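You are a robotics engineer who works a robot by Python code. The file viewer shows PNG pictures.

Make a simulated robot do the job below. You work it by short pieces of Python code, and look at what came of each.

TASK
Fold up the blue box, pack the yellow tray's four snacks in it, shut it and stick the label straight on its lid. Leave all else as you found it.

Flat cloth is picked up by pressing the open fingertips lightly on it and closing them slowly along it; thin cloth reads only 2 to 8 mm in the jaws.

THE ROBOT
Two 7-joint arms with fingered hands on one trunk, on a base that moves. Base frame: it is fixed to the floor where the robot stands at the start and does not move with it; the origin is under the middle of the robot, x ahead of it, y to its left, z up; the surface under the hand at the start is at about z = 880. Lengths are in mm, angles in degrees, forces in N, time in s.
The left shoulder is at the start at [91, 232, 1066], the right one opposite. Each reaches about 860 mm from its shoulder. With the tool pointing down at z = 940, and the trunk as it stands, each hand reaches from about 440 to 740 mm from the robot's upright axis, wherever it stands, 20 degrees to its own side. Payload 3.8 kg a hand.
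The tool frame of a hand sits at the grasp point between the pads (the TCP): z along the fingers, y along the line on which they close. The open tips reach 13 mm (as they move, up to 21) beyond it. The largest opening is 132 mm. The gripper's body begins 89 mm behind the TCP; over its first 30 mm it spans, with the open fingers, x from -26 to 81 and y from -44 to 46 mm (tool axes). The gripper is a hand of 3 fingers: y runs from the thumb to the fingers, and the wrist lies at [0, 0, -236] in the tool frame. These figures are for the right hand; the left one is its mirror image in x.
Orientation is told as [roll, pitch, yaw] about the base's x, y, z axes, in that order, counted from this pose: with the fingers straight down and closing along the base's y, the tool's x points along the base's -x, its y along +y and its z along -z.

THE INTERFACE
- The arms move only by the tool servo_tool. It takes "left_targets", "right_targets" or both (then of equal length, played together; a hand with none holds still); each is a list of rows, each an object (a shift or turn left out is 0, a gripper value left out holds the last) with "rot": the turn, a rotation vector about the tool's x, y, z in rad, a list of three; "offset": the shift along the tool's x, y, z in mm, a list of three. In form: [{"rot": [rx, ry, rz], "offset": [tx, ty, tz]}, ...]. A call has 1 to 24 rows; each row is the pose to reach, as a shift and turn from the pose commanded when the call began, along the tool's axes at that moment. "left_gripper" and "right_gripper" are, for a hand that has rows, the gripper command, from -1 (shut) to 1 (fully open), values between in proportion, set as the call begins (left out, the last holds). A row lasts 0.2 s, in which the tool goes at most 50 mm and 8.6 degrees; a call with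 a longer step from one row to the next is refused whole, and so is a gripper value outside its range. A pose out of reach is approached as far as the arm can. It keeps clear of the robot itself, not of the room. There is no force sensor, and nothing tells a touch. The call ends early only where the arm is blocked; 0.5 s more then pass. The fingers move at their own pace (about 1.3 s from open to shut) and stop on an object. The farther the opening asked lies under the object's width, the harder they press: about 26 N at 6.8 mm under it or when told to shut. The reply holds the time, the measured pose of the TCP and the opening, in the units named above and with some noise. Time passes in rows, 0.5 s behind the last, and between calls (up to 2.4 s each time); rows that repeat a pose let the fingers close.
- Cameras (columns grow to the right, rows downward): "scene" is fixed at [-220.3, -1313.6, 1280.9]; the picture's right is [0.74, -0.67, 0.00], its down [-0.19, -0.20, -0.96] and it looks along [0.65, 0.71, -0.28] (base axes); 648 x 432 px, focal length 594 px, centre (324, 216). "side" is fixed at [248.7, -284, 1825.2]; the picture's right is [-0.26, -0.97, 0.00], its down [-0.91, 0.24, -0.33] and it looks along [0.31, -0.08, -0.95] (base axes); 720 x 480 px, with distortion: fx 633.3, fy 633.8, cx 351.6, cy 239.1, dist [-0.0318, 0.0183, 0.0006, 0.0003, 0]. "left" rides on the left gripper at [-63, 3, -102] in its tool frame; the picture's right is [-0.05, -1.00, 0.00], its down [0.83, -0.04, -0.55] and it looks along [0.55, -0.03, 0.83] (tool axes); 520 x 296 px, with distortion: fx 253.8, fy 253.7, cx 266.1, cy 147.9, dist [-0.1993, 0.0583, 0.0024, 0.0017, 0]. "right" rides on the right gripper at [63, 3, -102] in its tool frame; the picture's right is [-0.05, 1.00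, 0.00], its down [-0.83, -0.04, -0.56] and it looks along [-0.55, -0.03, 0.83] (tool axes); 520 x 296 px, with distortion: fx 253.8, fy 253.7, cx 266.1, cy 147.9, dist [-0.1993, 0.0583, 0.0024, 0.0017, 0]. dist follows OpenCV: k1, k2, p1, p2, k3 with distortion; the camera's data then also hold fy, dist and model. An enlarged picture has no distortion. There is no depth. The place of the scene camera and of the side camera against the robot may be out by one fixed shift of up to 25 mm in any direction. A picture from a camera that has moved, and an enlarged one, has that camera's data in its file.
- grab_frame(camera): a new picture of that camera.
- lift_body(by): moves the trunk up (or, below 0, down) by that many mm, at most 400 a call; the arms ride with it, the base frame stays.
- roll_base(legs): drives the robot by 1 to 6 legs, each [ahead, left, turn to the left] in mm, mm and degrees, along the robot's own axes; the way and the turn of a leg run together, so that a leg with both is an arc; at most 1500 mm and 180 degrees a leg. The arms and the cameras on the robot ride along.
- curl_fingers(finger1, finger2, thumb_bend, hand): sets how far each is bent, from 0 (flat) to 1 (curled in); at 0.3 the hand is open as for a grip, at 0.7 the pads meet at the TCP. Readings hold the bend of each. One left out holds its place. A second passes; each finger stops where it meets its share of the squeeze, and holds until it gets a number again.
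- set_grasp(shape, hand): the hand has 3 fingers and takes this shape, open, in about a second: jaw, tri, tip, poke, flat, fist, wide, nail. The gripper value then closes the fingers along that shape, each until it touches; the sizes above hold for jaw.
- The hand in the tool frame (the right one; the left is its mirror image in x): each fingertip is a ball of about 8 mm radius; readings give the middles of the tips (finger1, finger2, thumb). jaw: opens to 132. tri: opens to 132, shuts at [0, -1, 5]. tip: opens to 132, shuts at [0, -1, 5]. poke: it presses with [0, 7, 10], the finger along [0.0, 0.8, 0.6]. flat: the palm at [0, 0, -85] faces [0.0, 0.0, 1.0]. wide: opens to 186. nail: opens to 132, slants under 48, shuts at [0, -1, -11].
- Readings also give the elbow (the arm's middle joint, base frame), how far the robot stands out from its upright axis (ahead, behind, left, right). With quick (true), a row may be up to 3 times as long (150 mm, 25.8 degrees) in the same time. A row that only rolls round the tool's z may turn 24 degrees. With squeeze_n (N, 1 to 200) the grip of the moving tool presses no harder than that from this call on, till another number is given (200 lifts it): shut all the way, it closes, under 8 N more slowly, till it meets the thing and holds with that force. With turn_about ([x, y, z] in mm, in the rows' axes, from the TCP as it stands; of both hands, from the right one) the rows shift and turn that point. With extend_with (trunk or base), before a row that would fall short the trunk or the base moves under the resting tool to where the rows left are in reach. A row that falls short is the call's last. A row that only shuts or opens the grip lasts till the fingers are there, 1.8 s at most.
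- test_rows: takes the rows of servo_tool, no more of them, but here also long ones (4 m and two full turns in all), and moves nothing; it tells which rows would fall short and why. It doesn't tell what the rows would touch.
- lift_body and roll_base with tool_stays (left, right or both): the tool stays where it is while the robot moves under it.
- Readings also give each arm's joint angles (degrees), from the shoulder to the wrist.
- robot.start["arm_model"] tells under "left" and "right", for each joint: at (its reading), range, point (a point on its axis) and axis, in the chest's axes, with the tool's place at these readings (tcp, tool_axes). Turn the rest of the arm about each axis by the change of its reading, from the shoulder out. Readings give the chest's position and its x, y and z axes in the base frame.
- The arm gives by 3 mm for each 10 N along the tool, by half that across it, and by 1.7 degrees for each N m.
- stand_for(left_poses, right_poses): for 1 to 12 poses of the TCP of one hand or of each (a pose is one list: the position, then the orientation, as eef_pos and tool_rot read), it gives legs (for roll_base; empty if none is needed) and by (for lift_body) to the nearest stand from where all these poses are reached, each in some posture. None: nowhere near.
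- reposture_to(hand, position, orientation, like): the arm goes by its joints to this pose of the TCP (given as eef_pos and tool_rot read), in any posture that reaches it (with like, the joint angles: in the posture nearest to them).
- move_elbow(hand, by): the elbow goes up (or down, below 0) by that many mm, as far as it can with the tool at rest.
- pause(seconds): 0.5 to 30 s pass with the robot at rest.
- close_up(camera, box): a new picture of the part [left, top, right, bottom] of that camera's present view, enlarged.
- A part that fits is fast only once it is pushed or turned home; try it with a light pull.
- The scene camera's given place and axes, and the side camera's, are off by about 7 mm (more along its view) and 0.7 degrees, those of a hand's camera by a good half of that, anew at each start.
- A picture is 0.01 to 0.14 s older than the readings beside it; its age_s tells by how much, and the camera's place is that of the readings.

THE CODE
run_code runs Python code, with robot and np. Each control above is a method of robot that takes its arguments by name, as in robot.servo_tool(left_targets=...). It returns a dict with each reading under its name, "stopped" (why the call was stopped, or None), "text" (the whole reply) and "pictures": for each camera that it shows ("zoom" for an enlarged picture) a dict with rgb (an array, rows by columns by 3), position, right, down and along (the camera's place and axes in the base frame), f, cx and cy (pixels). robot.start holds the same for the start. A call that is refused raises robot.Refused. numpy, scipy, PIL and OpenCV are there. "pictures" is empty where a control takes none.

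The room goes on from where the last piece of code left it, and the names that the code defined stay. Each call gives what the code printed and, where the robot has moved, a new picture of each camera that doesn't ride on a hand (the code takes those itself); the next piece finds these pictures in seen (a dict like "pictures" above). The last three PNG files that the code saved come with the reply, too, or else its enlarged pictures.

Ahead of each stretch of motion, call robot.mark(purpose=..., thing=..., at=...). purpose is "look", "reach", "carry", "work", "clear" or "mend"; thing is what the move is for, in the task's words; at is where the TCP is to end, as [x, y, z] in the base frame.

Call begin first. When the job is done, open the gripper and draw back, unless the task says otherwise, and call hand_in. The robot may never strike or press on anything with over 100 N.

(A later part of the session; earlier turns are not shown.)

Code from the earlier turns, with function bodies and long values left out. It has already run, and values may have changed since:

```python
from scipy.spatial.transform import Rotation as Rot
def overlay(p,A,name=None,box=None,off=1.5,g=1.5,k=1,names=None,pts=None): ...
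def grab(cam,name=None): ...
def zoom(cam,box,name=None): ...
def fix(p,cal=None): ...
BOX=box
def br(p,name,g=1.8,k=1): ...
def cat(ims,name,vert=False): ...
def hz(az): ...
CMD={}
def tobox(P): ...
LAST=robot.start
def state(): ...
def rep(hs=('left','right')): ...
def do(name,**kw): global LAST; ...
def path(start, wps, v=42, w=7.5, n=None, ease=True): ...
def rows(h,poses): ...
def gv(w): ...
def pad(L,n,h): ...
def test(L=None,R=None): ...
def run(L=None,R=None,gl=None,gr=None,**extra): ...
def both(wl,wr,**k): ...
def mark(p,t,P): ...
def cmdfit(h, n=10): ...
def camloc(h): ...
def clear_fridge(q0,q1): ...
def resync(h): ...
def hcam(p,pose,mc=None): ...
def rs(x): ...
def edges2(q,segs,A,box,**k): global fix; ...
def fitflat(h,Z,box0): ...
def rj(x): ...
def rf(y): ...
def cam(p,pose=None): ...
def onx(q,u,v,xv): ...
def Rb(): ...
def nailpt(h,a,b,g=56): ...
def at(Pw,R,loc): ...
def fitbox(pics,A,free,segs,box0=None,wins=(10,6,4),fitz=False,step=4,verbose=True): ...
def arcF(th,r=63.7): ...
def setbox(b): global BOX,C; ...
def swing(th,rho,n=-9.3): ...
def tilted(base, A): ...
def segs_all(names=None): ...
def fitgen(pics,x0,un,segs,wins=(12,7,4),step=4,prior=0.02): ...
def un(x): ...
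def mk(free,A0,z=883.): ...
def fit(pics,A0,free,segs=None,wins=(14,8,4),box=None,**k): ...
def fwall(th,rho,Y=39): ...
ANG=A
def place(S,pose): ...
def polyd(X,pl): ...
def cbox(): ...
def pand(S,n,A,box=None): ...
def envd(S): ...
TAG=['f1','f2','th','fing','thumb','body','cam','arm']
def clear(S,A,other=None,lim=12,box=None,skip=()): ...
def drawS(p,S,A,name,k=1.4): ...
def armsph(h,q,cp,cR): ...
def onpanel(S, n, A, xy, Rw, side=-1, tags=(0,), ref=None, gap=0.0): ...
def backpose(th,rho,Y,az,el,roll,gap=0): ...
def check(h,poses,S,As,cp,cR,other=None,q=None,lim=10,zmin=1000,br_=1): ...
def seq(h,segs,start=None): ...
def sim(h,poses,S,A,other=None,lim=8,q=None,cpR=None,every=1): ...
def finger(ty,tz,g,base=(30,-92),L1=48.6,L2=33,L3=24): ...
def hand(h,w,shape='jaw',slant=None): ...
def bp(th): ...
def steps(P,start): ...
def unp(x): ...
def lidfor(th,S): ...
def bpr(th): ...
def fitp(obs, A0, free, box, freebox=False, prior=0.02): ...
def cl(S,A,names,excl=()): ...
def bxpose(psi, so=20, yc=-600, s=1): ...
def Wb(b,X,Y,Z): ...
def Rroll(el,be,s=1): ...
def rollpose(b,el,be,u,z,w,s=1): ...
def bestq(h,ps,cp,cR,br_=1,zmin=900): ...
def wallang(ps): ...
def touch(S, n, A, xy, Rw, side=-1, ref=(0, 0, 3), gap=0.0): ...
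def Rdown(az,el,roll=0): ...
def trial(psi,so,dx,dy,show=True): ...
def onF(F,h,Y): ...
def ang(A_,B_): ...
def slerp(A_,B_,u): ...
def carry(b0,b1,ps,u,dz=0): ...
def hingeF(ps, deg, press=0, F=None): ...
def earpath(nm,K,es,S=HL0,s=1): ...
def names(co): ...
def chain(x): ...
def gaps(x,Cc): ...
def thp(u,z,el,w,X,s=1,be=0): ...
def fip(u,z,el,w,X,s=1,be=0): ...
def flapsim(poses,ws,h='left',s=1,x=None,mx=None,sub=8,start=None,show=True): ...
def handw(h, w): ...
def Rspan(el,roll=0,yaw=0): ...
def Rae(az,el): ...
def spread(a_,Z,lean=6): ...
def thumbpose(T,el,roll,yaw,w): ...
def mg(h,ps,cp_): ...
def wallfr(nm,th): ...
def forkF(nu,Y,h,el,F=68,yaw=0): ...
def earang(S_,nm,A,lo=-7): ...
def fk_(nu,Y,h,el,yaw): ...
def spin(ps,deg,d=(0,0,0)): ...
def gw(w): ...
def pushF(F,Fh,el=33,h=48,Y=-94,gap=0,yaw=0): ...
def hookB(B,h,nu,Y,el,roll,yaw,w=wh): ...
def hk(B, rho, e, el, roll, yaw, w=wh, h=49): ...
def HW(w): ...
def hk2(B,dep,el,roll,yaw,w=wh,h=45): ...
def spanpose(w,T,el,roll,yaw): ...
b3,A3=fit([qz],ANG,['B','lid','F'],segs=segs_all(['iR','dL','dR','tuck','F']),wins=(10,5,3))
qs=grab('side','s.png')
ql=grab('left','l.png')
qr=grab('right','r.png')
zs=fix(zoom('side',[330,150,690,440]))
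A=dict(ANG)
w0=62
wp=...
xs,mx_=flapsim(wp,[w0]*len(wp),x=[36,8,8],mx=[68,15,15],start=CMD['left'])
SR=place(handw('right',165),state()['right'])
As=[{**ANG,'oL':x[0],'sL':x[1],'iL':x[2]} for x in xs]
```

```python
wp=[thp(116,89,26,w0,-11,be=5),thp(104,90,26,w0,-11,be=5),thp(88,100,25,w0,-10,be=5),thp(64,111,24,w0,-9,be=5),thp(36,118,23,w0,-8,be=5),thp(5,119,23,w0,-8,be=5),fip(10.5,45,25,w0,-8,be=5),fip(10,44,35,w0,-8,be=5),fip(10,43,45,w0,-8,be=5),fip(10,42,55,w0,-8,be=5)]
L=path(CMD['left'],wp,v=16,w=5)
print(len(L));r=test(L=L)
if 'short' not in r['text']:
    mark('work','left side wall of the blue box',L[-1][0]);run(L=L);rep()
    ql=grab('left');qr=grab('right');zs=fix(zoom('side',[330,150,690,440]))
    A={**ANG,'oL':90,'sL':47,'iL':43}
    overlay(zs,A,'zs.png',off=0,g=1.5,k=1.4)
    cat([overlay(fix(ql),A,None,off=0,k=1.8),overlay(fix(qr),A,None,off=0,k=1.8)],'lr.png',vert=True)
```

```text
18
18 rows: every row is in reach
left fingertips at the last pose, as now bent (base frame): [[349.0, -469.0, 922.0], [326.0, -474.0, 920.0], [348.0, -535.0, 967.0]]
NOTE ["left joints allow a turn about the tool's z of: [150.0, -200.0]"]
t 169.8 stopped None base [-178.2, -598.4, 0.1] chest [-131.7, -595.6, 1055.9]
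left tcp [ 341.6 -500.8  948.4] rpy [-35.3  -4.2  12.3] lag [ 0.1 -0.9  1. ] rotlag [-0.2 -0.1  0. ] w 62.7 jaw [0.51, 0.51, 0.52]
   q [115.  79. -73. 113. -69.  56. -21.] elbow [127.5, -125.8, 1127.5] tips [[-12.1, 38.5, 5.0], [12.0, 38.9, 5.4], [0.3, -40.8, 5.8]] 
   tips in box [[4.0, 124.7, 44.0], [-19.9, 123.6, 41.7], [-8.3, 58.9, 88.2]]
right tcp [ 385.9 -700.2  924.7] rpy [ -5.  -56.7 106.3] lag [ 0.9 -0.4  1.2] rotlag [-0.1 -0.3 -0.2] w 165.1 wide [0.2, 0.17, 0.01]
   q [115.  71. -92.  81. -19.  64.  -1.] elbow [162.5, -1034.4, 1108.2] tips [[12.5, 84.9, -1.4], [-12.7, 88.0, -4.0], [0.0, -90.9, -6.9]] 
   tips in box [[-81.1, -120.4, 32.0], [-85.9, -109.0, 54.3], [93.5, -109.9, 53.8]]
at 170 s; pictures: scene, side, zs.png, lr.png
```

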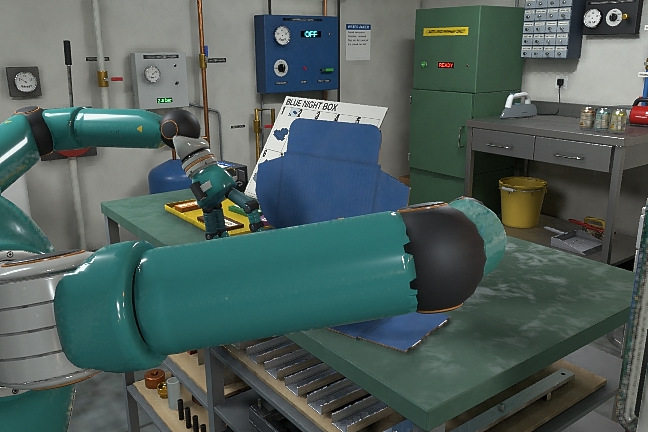

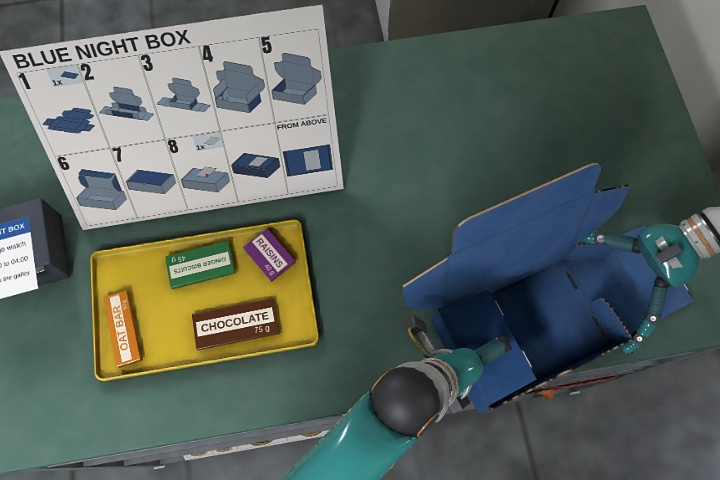

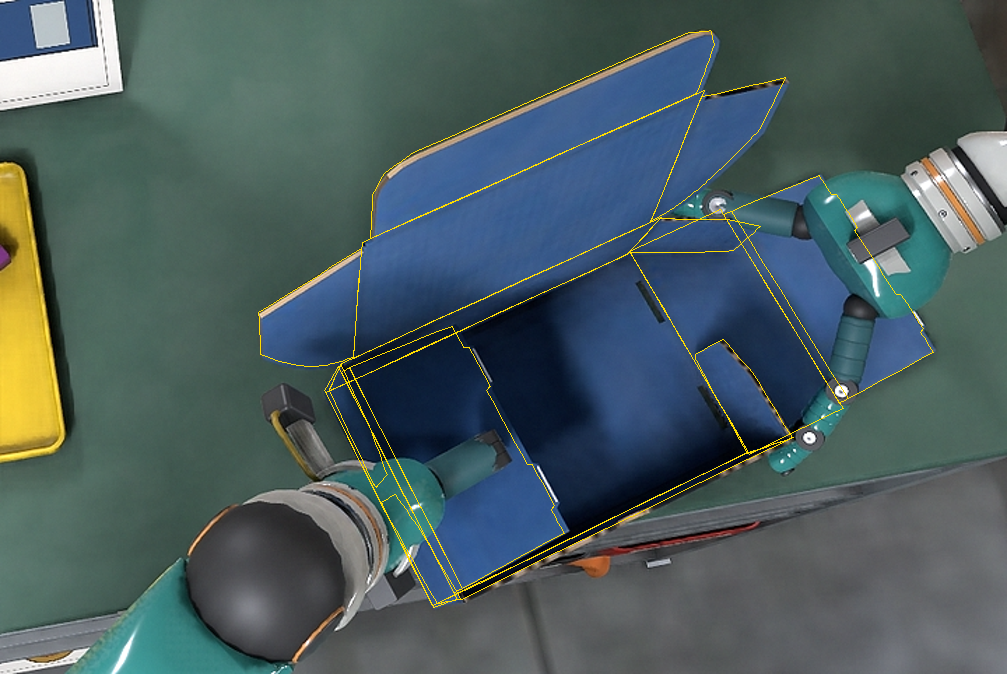

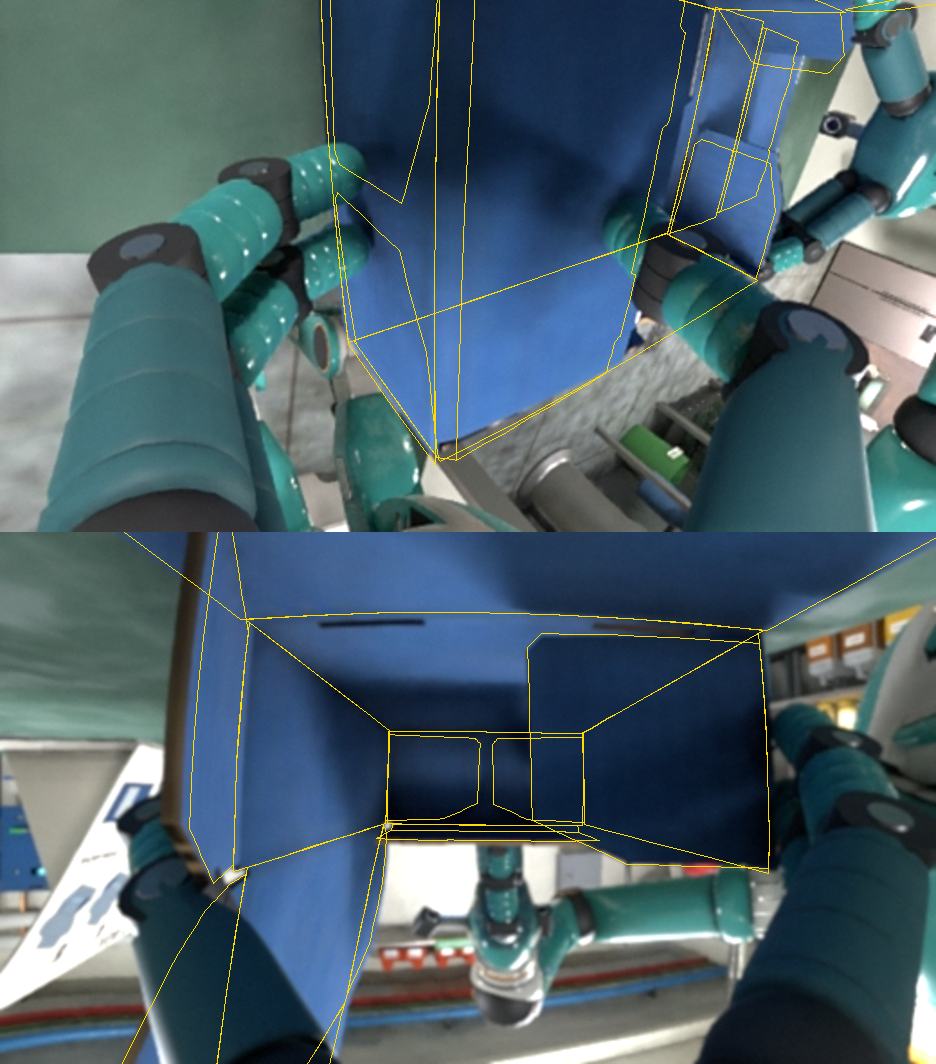

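```python
X0=-8;BE=5
c1=fip(17,43,68,62,X0,be=BE); c2=fip(17.5,41,82,44,X0,be=BE); c3=fip(17,38,90,26,X0,be=BE); c4=fip(10,36,91,10,X0,be=BE)
wp=[c1,c1,c2,c2,c3,c3,c4];ws=[62,44,44,26,26,10,10]
xs,mx2=flapsim(wp,ws,x=[90,47,43],mx=[90,47,43],start=CMD['left'])
As=[{**ANG,'oL':x[0],'sL':x[1],'iL':x[2]} for x in xs]
q_=sim('left',wp,[hand('left',w) for w in ws],As,other=SR,lim=14)
for p,w in zip(wp,ws):
    S_=place(hand('left',w),p);print([ (tobox(S_[S_[:,4]==t][0,:3])-[0,115.5,0]).round(1).tolist() for t in(0,1,2)])
```

```text
[80. 58. 54.] 192 ['i:th', 'o:f2'] gap -0.0
[91. 58. 54.] 203 ['i:th', 'o:f2'] gap -0.2
[79. 70. 67.] 216 ['i:th', 'o:f1', 'o:f2'] gap -0.1
[91. 77. 73.] 240 ['i:th', 'o:f1', 'o:f2'] gap -0.2
[79. 81. 78.] 238 ['i:th', 'o:f1'] gap -0.1
[90. 90. 89.] 268 ['i:th', 'o:f1', 'o:f2'] gap -0.1
[89. 89. 89.] 267 ['i:th', 'o:f1', 'o:f2'] gap -0.1
l 0 [-8. 98. 62.] [120  72 -75 109 -74  70 -15]  eFL:f2 6.9, eFL:fing 10.3, eBL:f1 8.3, eBL:fing 11.8, oL:f2 -0.0, oL:fing 2.6, sL:fing 13.0, iL:th -0.0, iL:thumb 5.2
l 1 [-8. 98. 62.] [119  72 -73 109 -75  71 -15]  eFL:f2 -1.5, eFL:fing 2.4, eBL:f1 0.1, eBL:fing 3.9, oL:f2 -0.2, oL:fing 3.7, iL:th -0.1, iL:thumb 5.0
l 2 [ -8. 104.  50.] [125  64 -78 105 -78  82 -11]  eFL:f2 7.6, eFL:fing 10.4, eBL:f1 8.5, eBL:fing 11.3, oL:f1 -0.1, oL:fing 1.6, sL:fing 9.4, iL:th -0.1, iL:thumb 5.0
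l 3 [ -8. 104.  50.] [125  64 -78 105 -78  82 -11]  eFL:f2 -1.3, eFL:fing 1.9, eBL:f1 -0.2, eBL:fing 3.0, oL:f2 -0.2, oL:fing 3.1, iL:th -0.1, iL:thumb 4.1
l 4 [ -8. 112.  43.] [128  60 -82 103 -79  88 -10]  eFL:f2 7.3, eFL:fing 9.8, eBL:f1 7.9, eBL:fing 10.4, oL:f1 -0.1, oL:fing 1.3, sL:fing 8.6, iL:th -0.1, iL:thumb 4.7
l 5 [ -8. 112.  43.] [128  60 -83 103 -79  87 -11]  eFL:f2 -0.7, eFL:fing 2.2, eBL:f1 -0.0, eBL:fing 3.0, oL:f2 -0.1, oL:fing 2.8, iL:th -0.1, iL:thumb 2.9
l 6 [ -8. 112.  41.] [129  60 -83 103 -79  88 -10]  eFL:f2 0.3, eFL:fing 3.2, eBL:f1 0.9, eBL:fing 3.8, oL:f1 -0.1, oL:fing 2.6, iL:th -0.1, iL:thumb 3.2
[[4.0, 17.4, 44.0], [-20.0, 16.6, 42.0], [-8.1, -55.8, 73.3]]
[[4.0, 9.0, 47.3], [-20.0, 8.3, 45.4], [-8.1, -47.4, 69.9]]
[[4.0, 17.6, 42.0], [-20.0, 17.4, 40.0], [-8.1, -42.6, 50.3]]
[[4.0, 8.7, 43.3], [-20.0, 8.4, 41.2], [-8.1, -33.7, 49.0]]
[[4.0, 17.0, 39.0], [-20.0, 17.0, 37.0], [-8.1, -25.8, 38.8]]
[[4.0, 9.0, 39.0], [-20.0, 9.0, 37.0], [-8.1, -17.8, 38.8]]
[[4.0, 10.0, 37.0], [-20.0, 10.0, 35.0], [-8.1, -16.8, 36.3]]
at 170 s; pictures: none, as the robot has not moved
```

```python
mark('work','left inner wall of the blue box',c3[0])
pics=[]
def chk(h,lim=5):
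    S=state();d=S[h][0]-CMD[h][0];print(h,'lag',d.round(1),'w',LAST[h+'_grip_width'],LAST[h+'_bend'],tobox(S[h+'_w']).round(1).tolist());return np.linalg.norm(d)<lim and not LAST['stopped']
for c,w in((c1,None),(c2,44),(c3,26)):
    L=path(CMD['left'],[c],v=16,w=6,ease=False);run(L=L,gl=w)
    pics.append(br(grab('right'),None,2.0,1.2))
    if not chk('left'): break
ql=grab('left');qr=grab('right');zs=fix(zoom('side',[330,150,690,440]))
A={**ANG,'oL':79,'sL':81,'iL':78}
overlay(zs,A,'zs.png',off=0,g=1.5,k=1.4)
cat([overlay(fix(ql),A,None,off=0,k=1.8),overlay(fix(qr),A,None,off=0,k=1.8)],'lr.png',vert=True)
cat(pics,'seq.png')
```

```text
NOTE ["left joints allow a turn about the tool's z of: [160.0, -190.0]"]
left lag [ 0.4 -0.3  0.7] w 62.7 [0.51, 0.51, 0.51] [[4.5, 131.9, 44.7], [-19.5, 131.4, 42.1], [-8.1, 57.8, 75.1]]
NOTE ["left joints allow a turn about the tool's z of: [160.0, -190.0]"]
left lag [-0.8  0.1  1.5] w 50.6 [0.58, 0.57, 0.52] [[2.3, 133.0, 44.9], [-20.9, 131.9, 42.7], [-8.5, 67.5, 53.9]]
NOTE ["left joints allow a turn about the tool's z of: [160.0, -200.0]"]
left lag [-0.1  0.2  0.8] w 36.5 [0.62, 0.61, 0.57] [[3.5, 134.4, 40.3], [-20.1, 135.1, 37.1], [-8.5, 84.5, 40.8]]
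at 173 s; pictures: scene, side, zs.png, lr.png, seq.png
```

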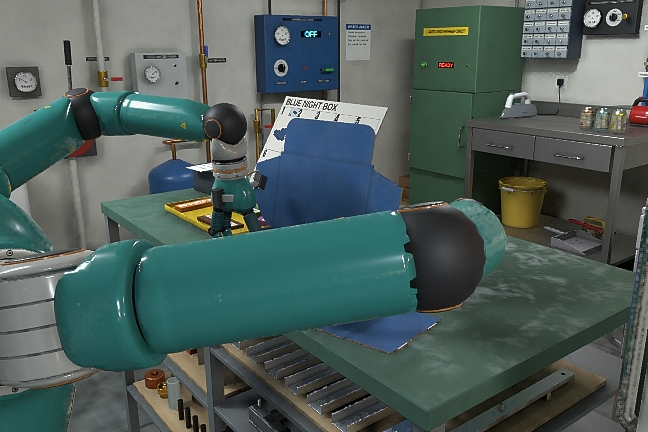

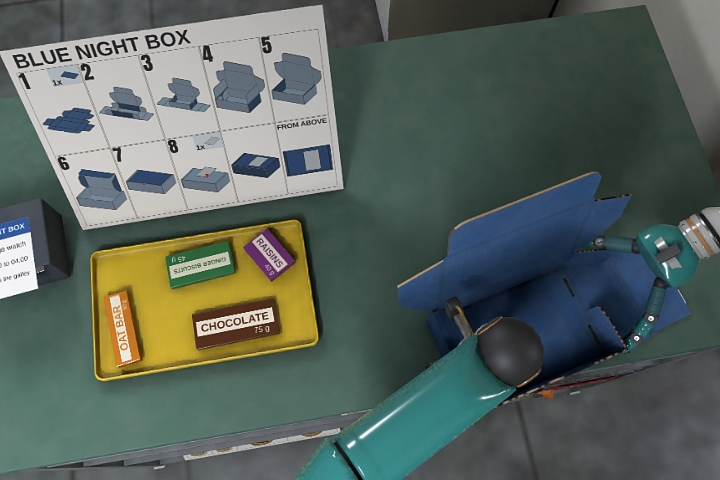

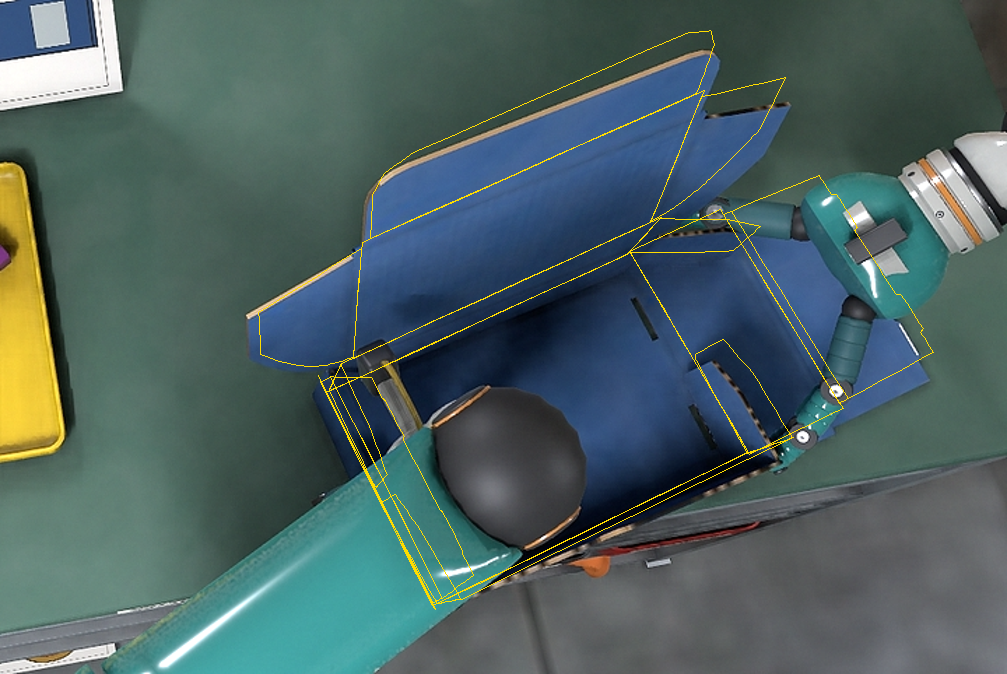

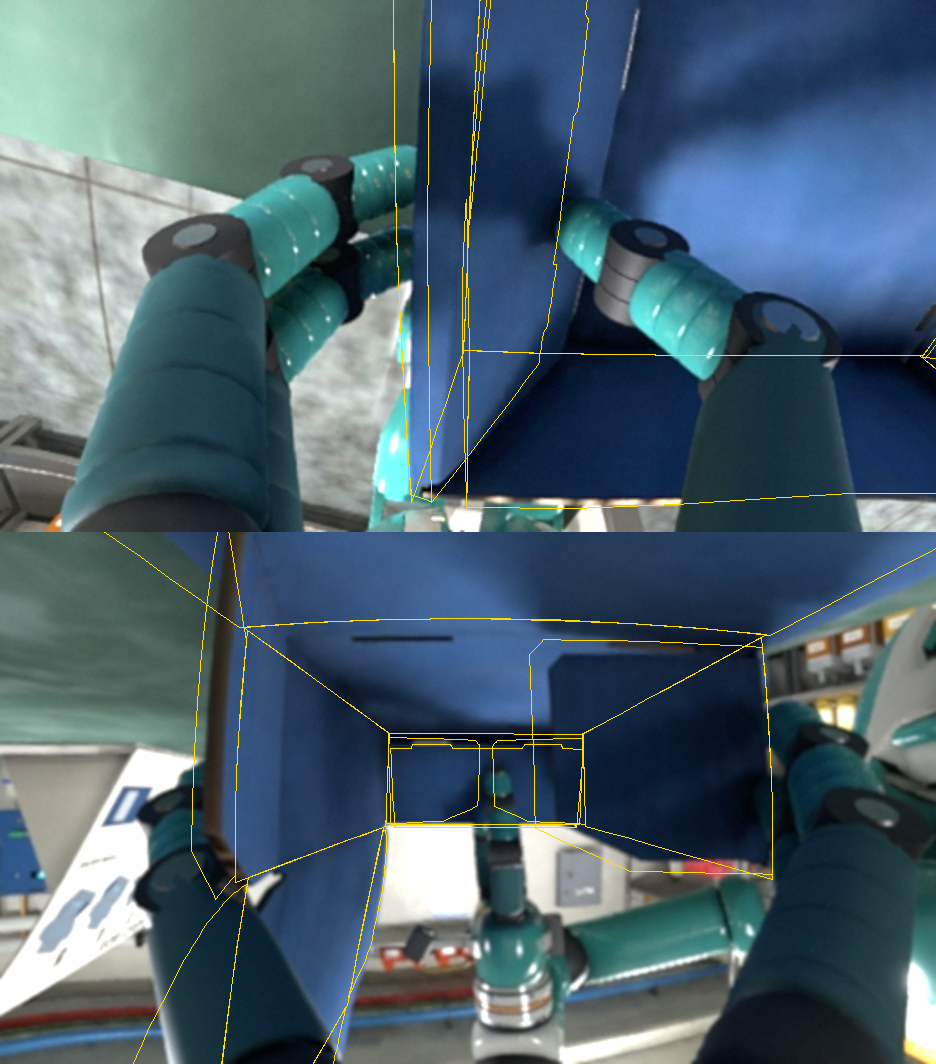

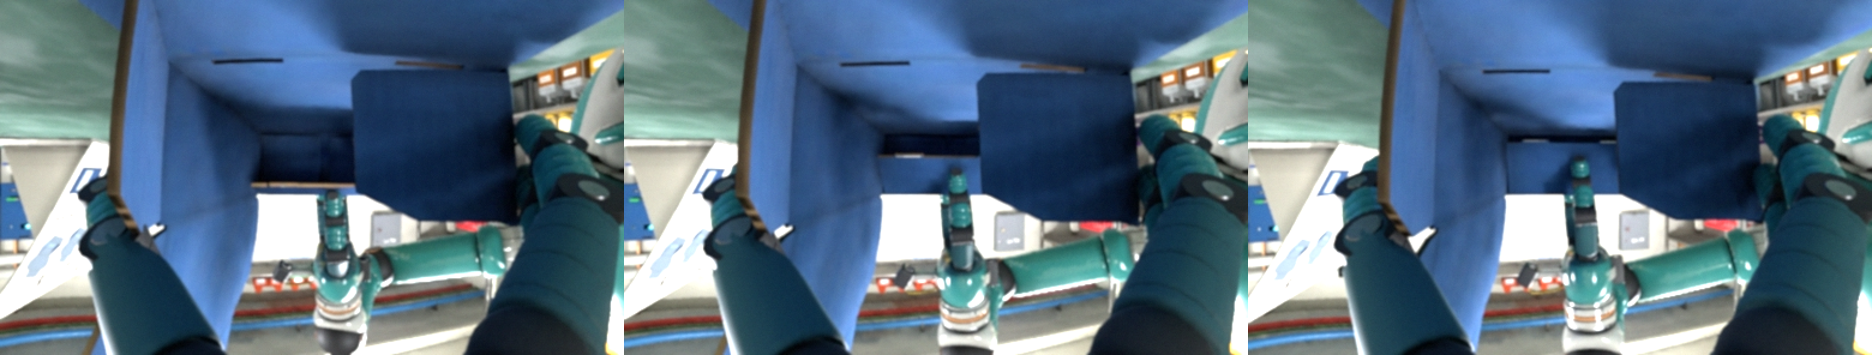

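```python
rep()
A={**ANG,'oL':79,'sL':78,'iL':74}
b0={'c':BOX['c']+np.array([-5,6,0.]),'yaw':7.0}
b4,A4=fit([zs,fix(qr)],{**A,'lid':-10},['B','F','lid','eFR','eBR'],segs=segs_all(['floor','F','B','lid','tuck','dL','dR','eFR','oR','iR']),wins=(14,8,4),box=b0)
print(b4,{k:round(float(v),1) for k,v in A4.items()})
overlay(zs,A4,'zs.png',off=0,g=1.5,k=1.4,box=b4)
cat([overlay(fix(ql),A4,None,off=0,k=1.8,box=b4,g=2),overlay(fix(qr),A4,None,off=0,k=1.8,box=b4,g=2)],'lr.png',vert=True)
zr=zoom('right',[190,90,350,190]);br(zr,'zr.png',3,1.6)
```

```text
t 172.8 stopped None base [-178.3, -598.4, 0.1] chest [-131.1, -594.8, 1057.4]
left tcp [ 338.9 -484.8  922.8] rpy [-0.2 -5.   9.3] lag [-0.1  0.2  0.8] rotlag [-0.2 -0.  -0.1] w 36.5 jaw [0.62, 0.61, 0.57]
   q [129.  60. -84. 103. -78.  86. -11.] elbow [187.8, -218.8, 1163.6] tips [[-11.7, 22.7, 4.5], [12.1, 23.3, 5.6], [0.2, -27.3, 3.1]] 
   tips in box [[3.5, 134.4, 40.3], [-20.1, 135.1, 37.1], [-8.5, 84.5, 40.8]]
right tcp [ 384.6 -700.4  922.2] rpy [ -4.2 -56.9 105.6] lag [-0.4 -0.6 -1.3] rotlag [-0.   0.2 -0.2] w 160.7 wide [0.2, 0.19, 0.08]
   q [115.  71. -92.  81. -19.  64.  -1.] elbow [164.0, -1031.7, 1108.3] tips [[12.5, 84.9, -1.4], [-12.3, 85.8, -2.5], [0.1, -87.8, -4.4]] 
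   tips in box [[-82.6, -120.3, 30.1], [-84.9, -107.8, 51.4], [89.1, -108.0, 49.0]]
['B', 'F', 'lid', 'eFR', 'eBR'] [151, 68] [ 360.7 -583.1    6.8   89.4   91.5  -11.2   89.5   24. ] rms 1.31
{'c': array([ 360.7, -583.1,  883. ]), 'yaw': np.float64(6.75580637945068)} {'B': 89.4, 'F': 91.5, 'lid': -11.2, 'eFL': 87.0, 'eFR': 89.5, 'eBL': 88.0, 'eBR': 24.0, 'tuck': -2.0, 'oL': 79.0, 'sL': 78.0, 'iL': 74.0}
at 175 s; pictures: zs.png, lr.png, zr.png
```

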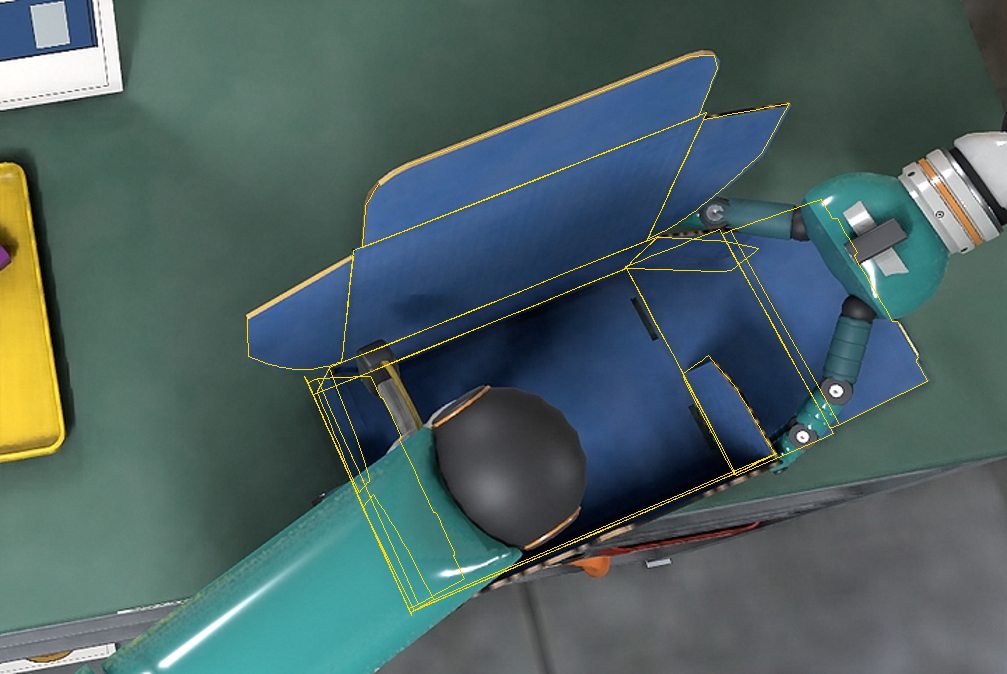

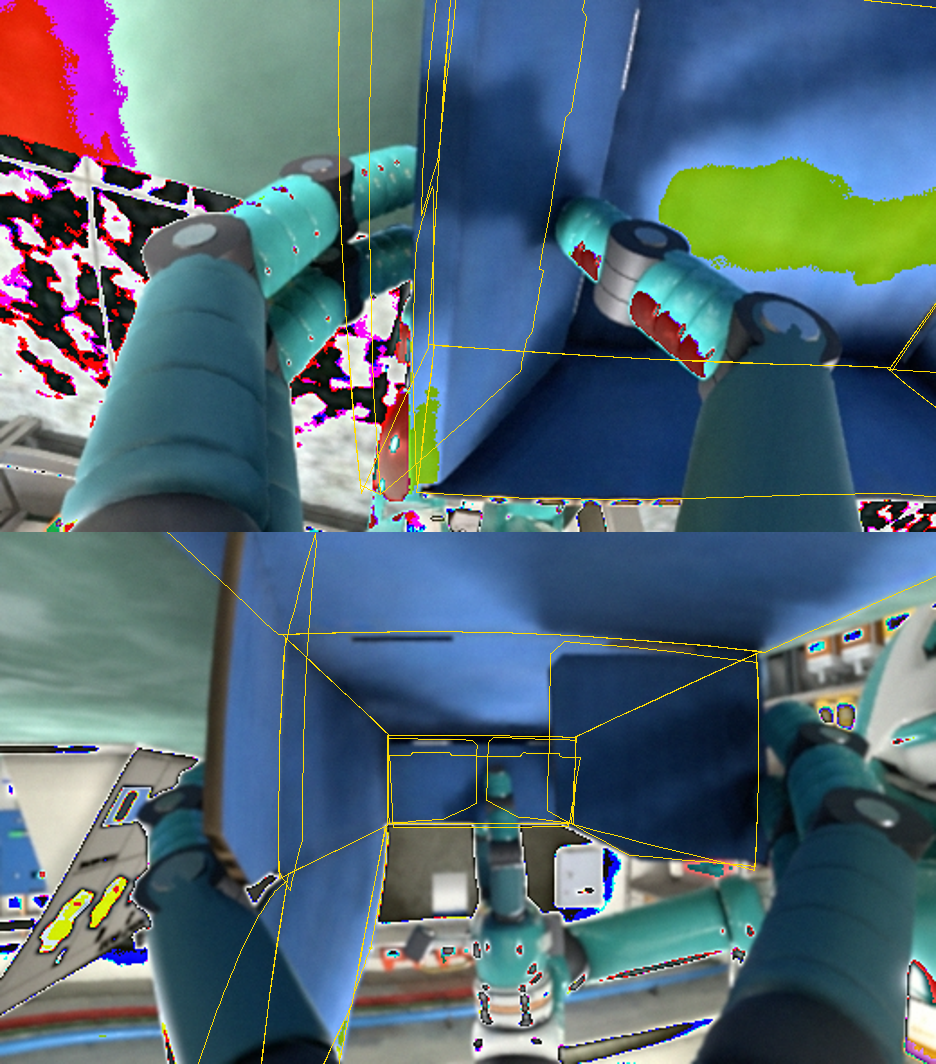

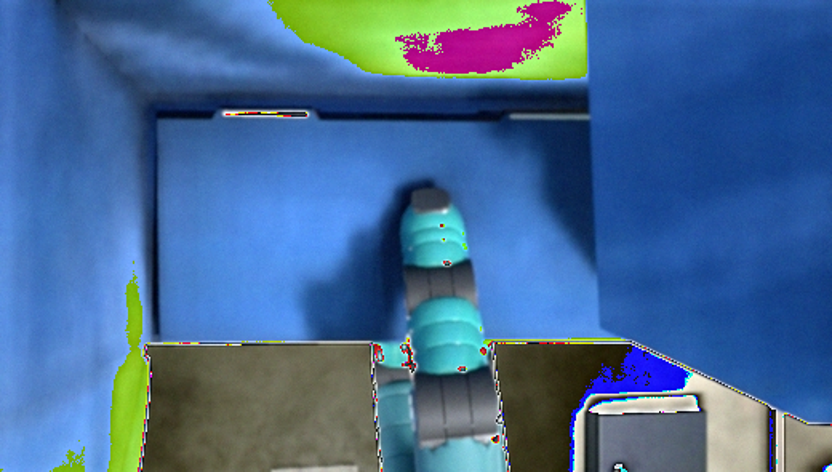

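```python
setbox(b4);ANG.update(B=89.5,F=90,lid=-11,oL=90,sL=77,iL=73)
print(tobox(state()['left_w']).round(1), tobox(state()['right_w']).round(1))
Xh=tobox(state()['left_w'])[:2,0].mean();uf=tobox(state()['left_w'])[:2,1].mean()-115.5;print(Xh,uf)
c4=fip(uf,37,90,9.5,Xh,be=BE)
print(tobox(CMD['left'][0]),tobox(c4[0]))
L=path(CMD['left'],[c4],n=4,ease=False);L=L+[L[-1]]*3
mark('work','left inner wall of the blue box',c4[0]);r=run(L=L,gl=0,squeeze_n=20);print(r['text'][:60]);rep()
ql=grab('left');qr=grab('right');zs=fix(zoom('side',[330,150,690,440]))
A={**ANG,'oL':90,'sL':90,'iL':90}
overlay(zs,A,'zs.png',off=0,g=1.5,k=1.4)
cat([br(ql,None,1.8,1.8),overlay(fix(qr),A,None,off=0,k=1.8,g=1.8)],'lr.png',vert=True)
zr=zoom('right',[200,95,340,180]);br(zr,'zr.png',1.8,1.8)
```

```text
[[  0.9 123.4  40.3]
 [-22.7 122.9  37.1]
 [ -8.8  72.9  40.8]] [[ -73.4 -135.1   30.1]
 [ -76.3 -122.7   51.4]
 [  97.5 -114.9   49. ]]
-10.880419569586055 7.670073925308174
[-10.   99.9  43. ] [-11.3 110.4  42. ]
NOTE ["left joints allow a turn about the tool's z of: [160.0, -190.0]"]
t: 177.1
left_eef_pos: [337.7, -476.5, 920.9]
left_tool_rot:
t 177.1 stopped None base [-178.2, -598.4, 0.1] chest [-131.1, -594.8, 1057.4]
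left tcp [ 337.7 -476.5  920.9] rpy [-0.5 -5.1  6.7] lag [ 1.2 -1.7 -0.1] rotlag [-0.5 -0.2 -0.1] w 21.8 jaw [0.67, 0.67, 0.63]
   q [128.  62. -84. 105. -78.  86. -14.] elbow [186.1, -206.9, 1162.3] tips [[-12.9, 13.2, 3.9], [12.3, 14.5, 4.4], [-0.3, -18.8, 2.9]] 
   tips in box [[2.9, 121.7, 39.0], [-22.2, 123.1, 36.3], [-9.8, 89.8, 39.2]]
right tcp [ 384.2 -700.5  922.4] rpy [ -3.9 -56.9 105.7] lag [-0.8 -0.7 -1.1] rotlag [-0.1  0.4  0.2] w 134.4 wide [0.3, 0.24, 0.28]
   q [115.  71. -92.  81. -19.  64.  -1.] elbow [164.0, -1031.7, 1108.3] tips [[11.6, 72.9, 6.1], [-11.4, 81.8, 2.3], [-0.3, -78.8, 3.0]] 
   tips in box [[-62.4, -127.7, 27.7], [-73.0, -119.3, 48.7], [87.6, -108.9, 44.9]]
at 177 s; pictures: scene, side, zs.png, lr.png, zr.png
```

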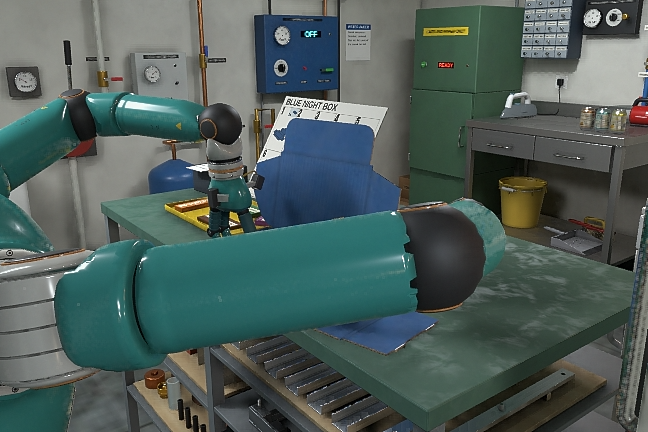

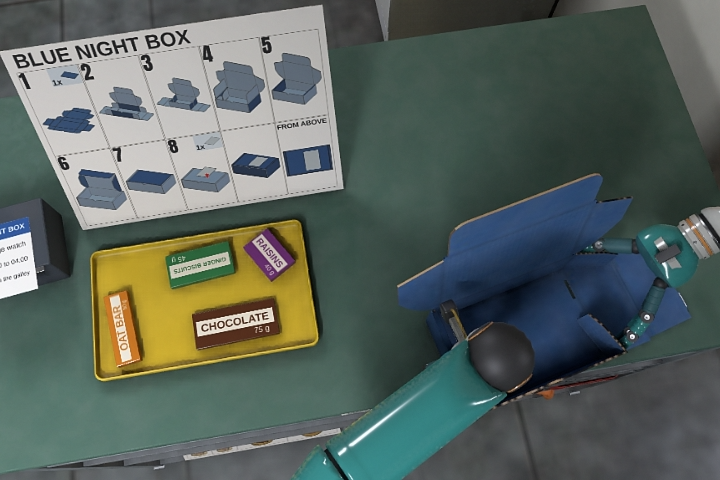

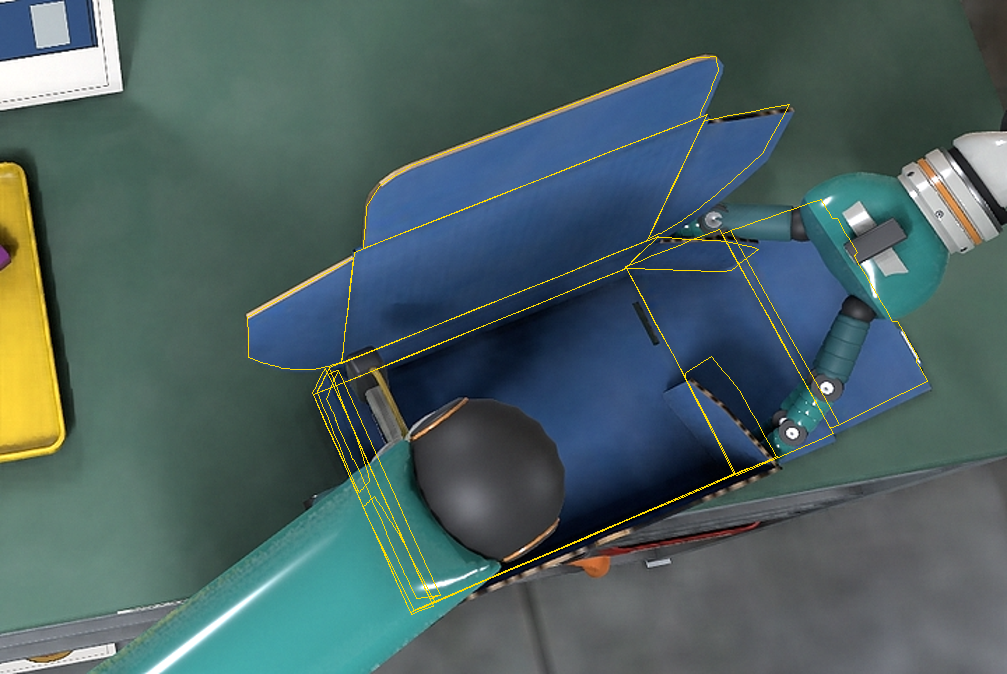

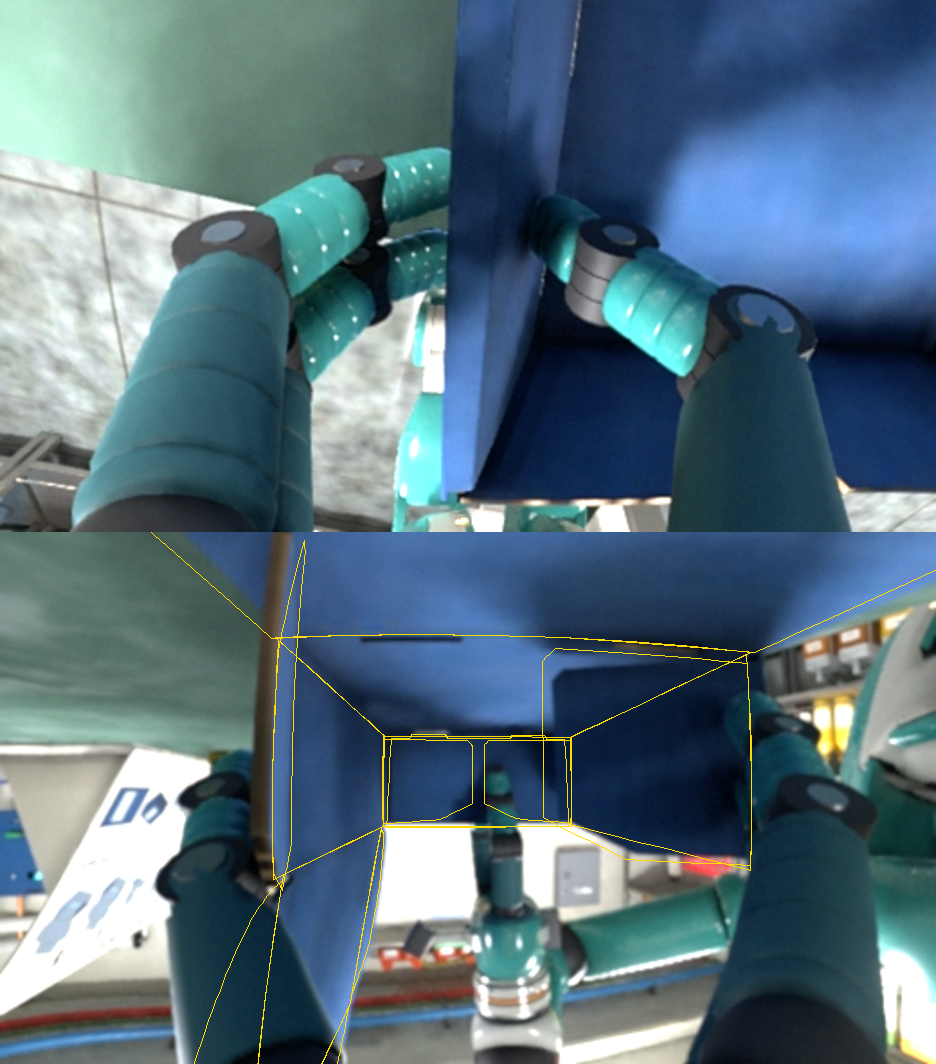

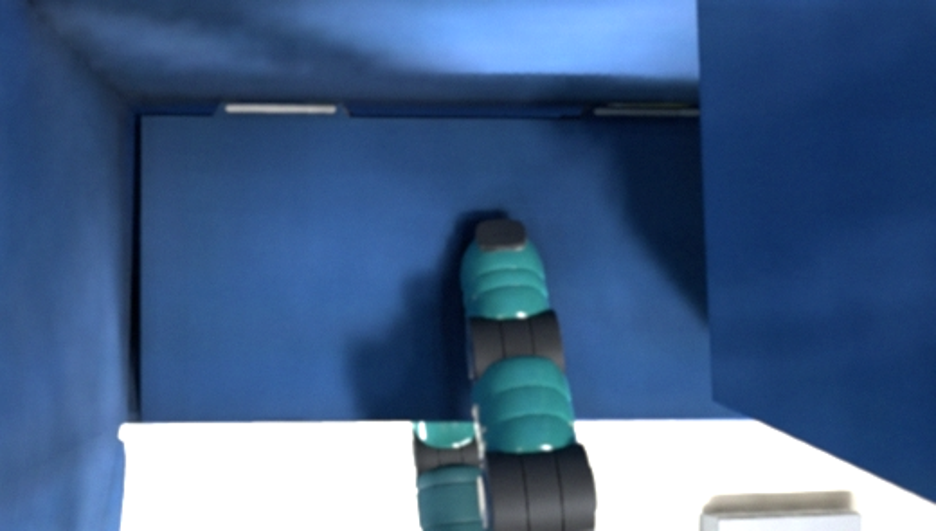

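```python
ql=grab('left');print(ql['r']['text'][:1200])
zr=zoom('right',[200,95,340,180]);zl=zoom('left',[220,0,380,200])
cat([br(zr,None,1.8,1.5),br(zl,None,2.0,1.5)],'zr.png',vert=True)
```

```text
taken
at 177 s; pictures: zr.png
```

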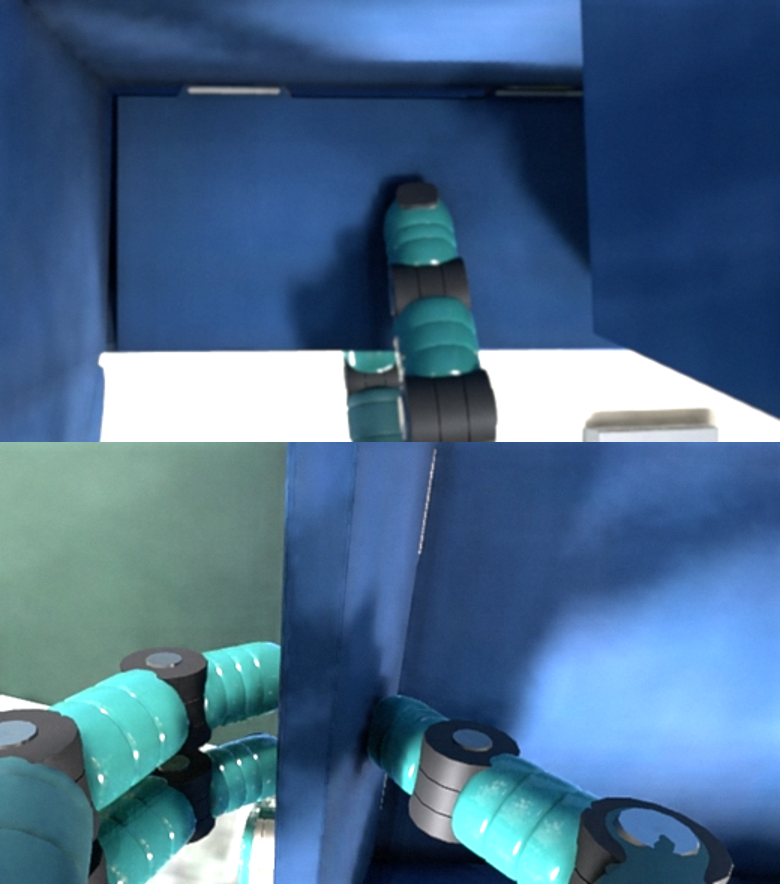

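```python
b5,A5=fit([zs,fix(qr)],{**ANG,'eFR':100,'eBR':10},['B','F','lid','eFR','eBR'],segs=segs_all(['floor','F','B','lid','tuck','dL','dR','eFR','oR','iR']),wins=(14,8,4),box=BOX)
print(b5,{k:round(float(v),1) for k,v in A5.items()})
ims=[]
for s_,i_ in((84,84),(90,90)):
    A={**A5,'oL':90,'sL':s_,'iL':i_}
    ims.append(cat([overlay(fix(zl),A,None,off=0,k=1.5,g=2.0,box=b5,names=['oL','sL','iL','F','floor']),overlay(fix(zr),A,None,off=0,k=1.5,g=1.8,box=b5,names=['oL','sL','iL','F','B','floor'])],None,vert=True))
cat(ims,'zr.png')
setbox(b5);print(tobox(state()['left_w']).round(1),tobox(state()['right_w']).round(1))
```

```text
['B', 'F', 'lid', 'eFR', 'eBR'] [143, 92] [ 358.1 -582.4    6.2   89.2   91.8  -11.1  106.1   10. ] rms 1.11
{'c': array([ 358.1, -582.4,  883. ]), 'yaw': np.float64(6.16987543360935)} {'B': 89.2, 'F': 91.8, 'lid': -11.1, 'eFL': 87.0, 'eFR': 106.1, 'eBL': 88.0, 'eBR': 10.0, 'tuck': -2.0, 'oL': 90.0, 'sL': 77.0, 'iL': 73.0}
[[  4.2 120.8  39. ]
 [-20.9 121.9  36.3]
 [ -8.2  88.7  39.2]] [[ -58.5 -129.3   27.7]
 [ -69.2 -121.    48.7]
 [  91.3 -108.9   44.9]]
at 177 s; pictures: zr.png
```

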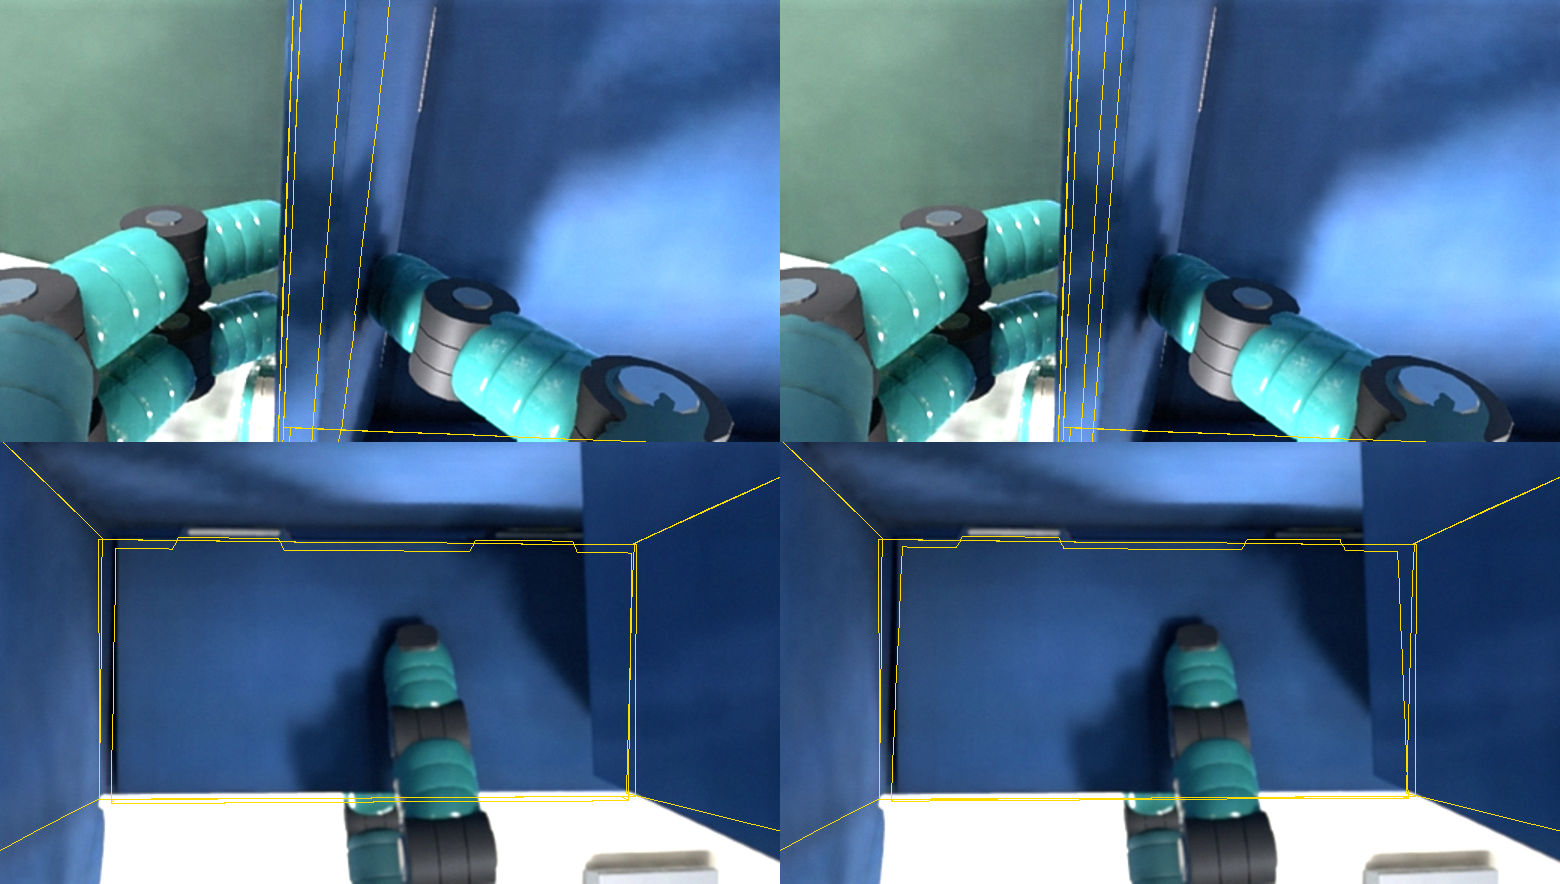

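```python
P0,R0=CMD['left'];pv=P0+R0@np.array([0,13.8,4.2]);ax=Rb()@np.array([1.,0,0])
def rock(d,dy=0,dz=0):
    R=Rot.from_rotvec(ax*np.radians(d)).as_matrix();return (pv+R@(P0-pv)+Rb()@np.array([0,dy,dz]),R@R0)
c5=rock(-6.5,0.5)
print(tobox(c5[0]+c5[1]@np.array([0,-18.8,2.9])),tobox(P0+R0@np.array([0,-18.8,2.9])))
L=path(CMD['left'],[c5],n=3,ease=False);L=L+[L[-1]]*3
mark('work','left inner wall of the blue box',c5[0]);r=run(L=L,gl=0,squeeze_n=26);rep()
ql=grab('left');qr=grab('right');zs=fix(zoom('side',[330,150,690,440]))
zr=zoom('right',[200,95,340,180]);zl=zoom('left',[220,0,380,200])
cat([br(zr,None,1.8,1.5),br(zl,None,2.0,1.5)],'zr.png',vert=True)
A={**A5,'oL':90,'sL':90,'iL':90}
overlay(zs,A,'zs.png',off=0,g=1.5,k=1.4)
```

```text
[-9.5 91.4 42.8] [-9.5 90.5 39.1]
NOTE ["left joints allow a turn about the tool's z of: [150.0, -190.0]"]
t 178.8 stopped None base [-178.2, -598.4, 0.1] chest [-130.9, -594.7, 1057.4]
left tcp [ 338.  -473.5  921.3] rpy [-6.3 -4.9  7.3] lag [ 1.6  0.2 -1.2] rotlag [ 0.4 -4.2  7.3] w 16.5 jaw [0.7, 0.7, 0.65]
   q [126.  67. -81. 107. -77.  81. -16.] elbow [172.9, -184.9, 1153.8] tips [[-11.6, 7.9, 2.9], [12.1, 9.5, 3.0], [0.6, -12.3, 1.1]] 
   tips in box [[2.5, 119.7, 40.4], [-20.8, 117.8, 36.3], [-7.1, 98.2, 42.6]]
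right tcp [ 385.6 -700.1  922.9] rpy [ -3.9 -56.9 105.7] lag [ 0.6 -0.3 -0.6] rotlag [ 5.8 -4.   4.3] w 133.9 wide [0.3, 0.24, 0.28]
   q [115.  71. -92.  81. -19.  64.  -1.] elbow [164.0, -1031.7, 1108.3] tips [[11.9, 74.6, 5.6], [-11.4, 81.8, 2.3], [-0.3, -78.8, 3.0]] 
   tips in box [[-56.2, -133.1, 20.8], [-67.6, -126.9, 41.7], [91.3, -103.7, 53.4]]
at 179 s; pictures: scene, side, zr.png, zs.png
```

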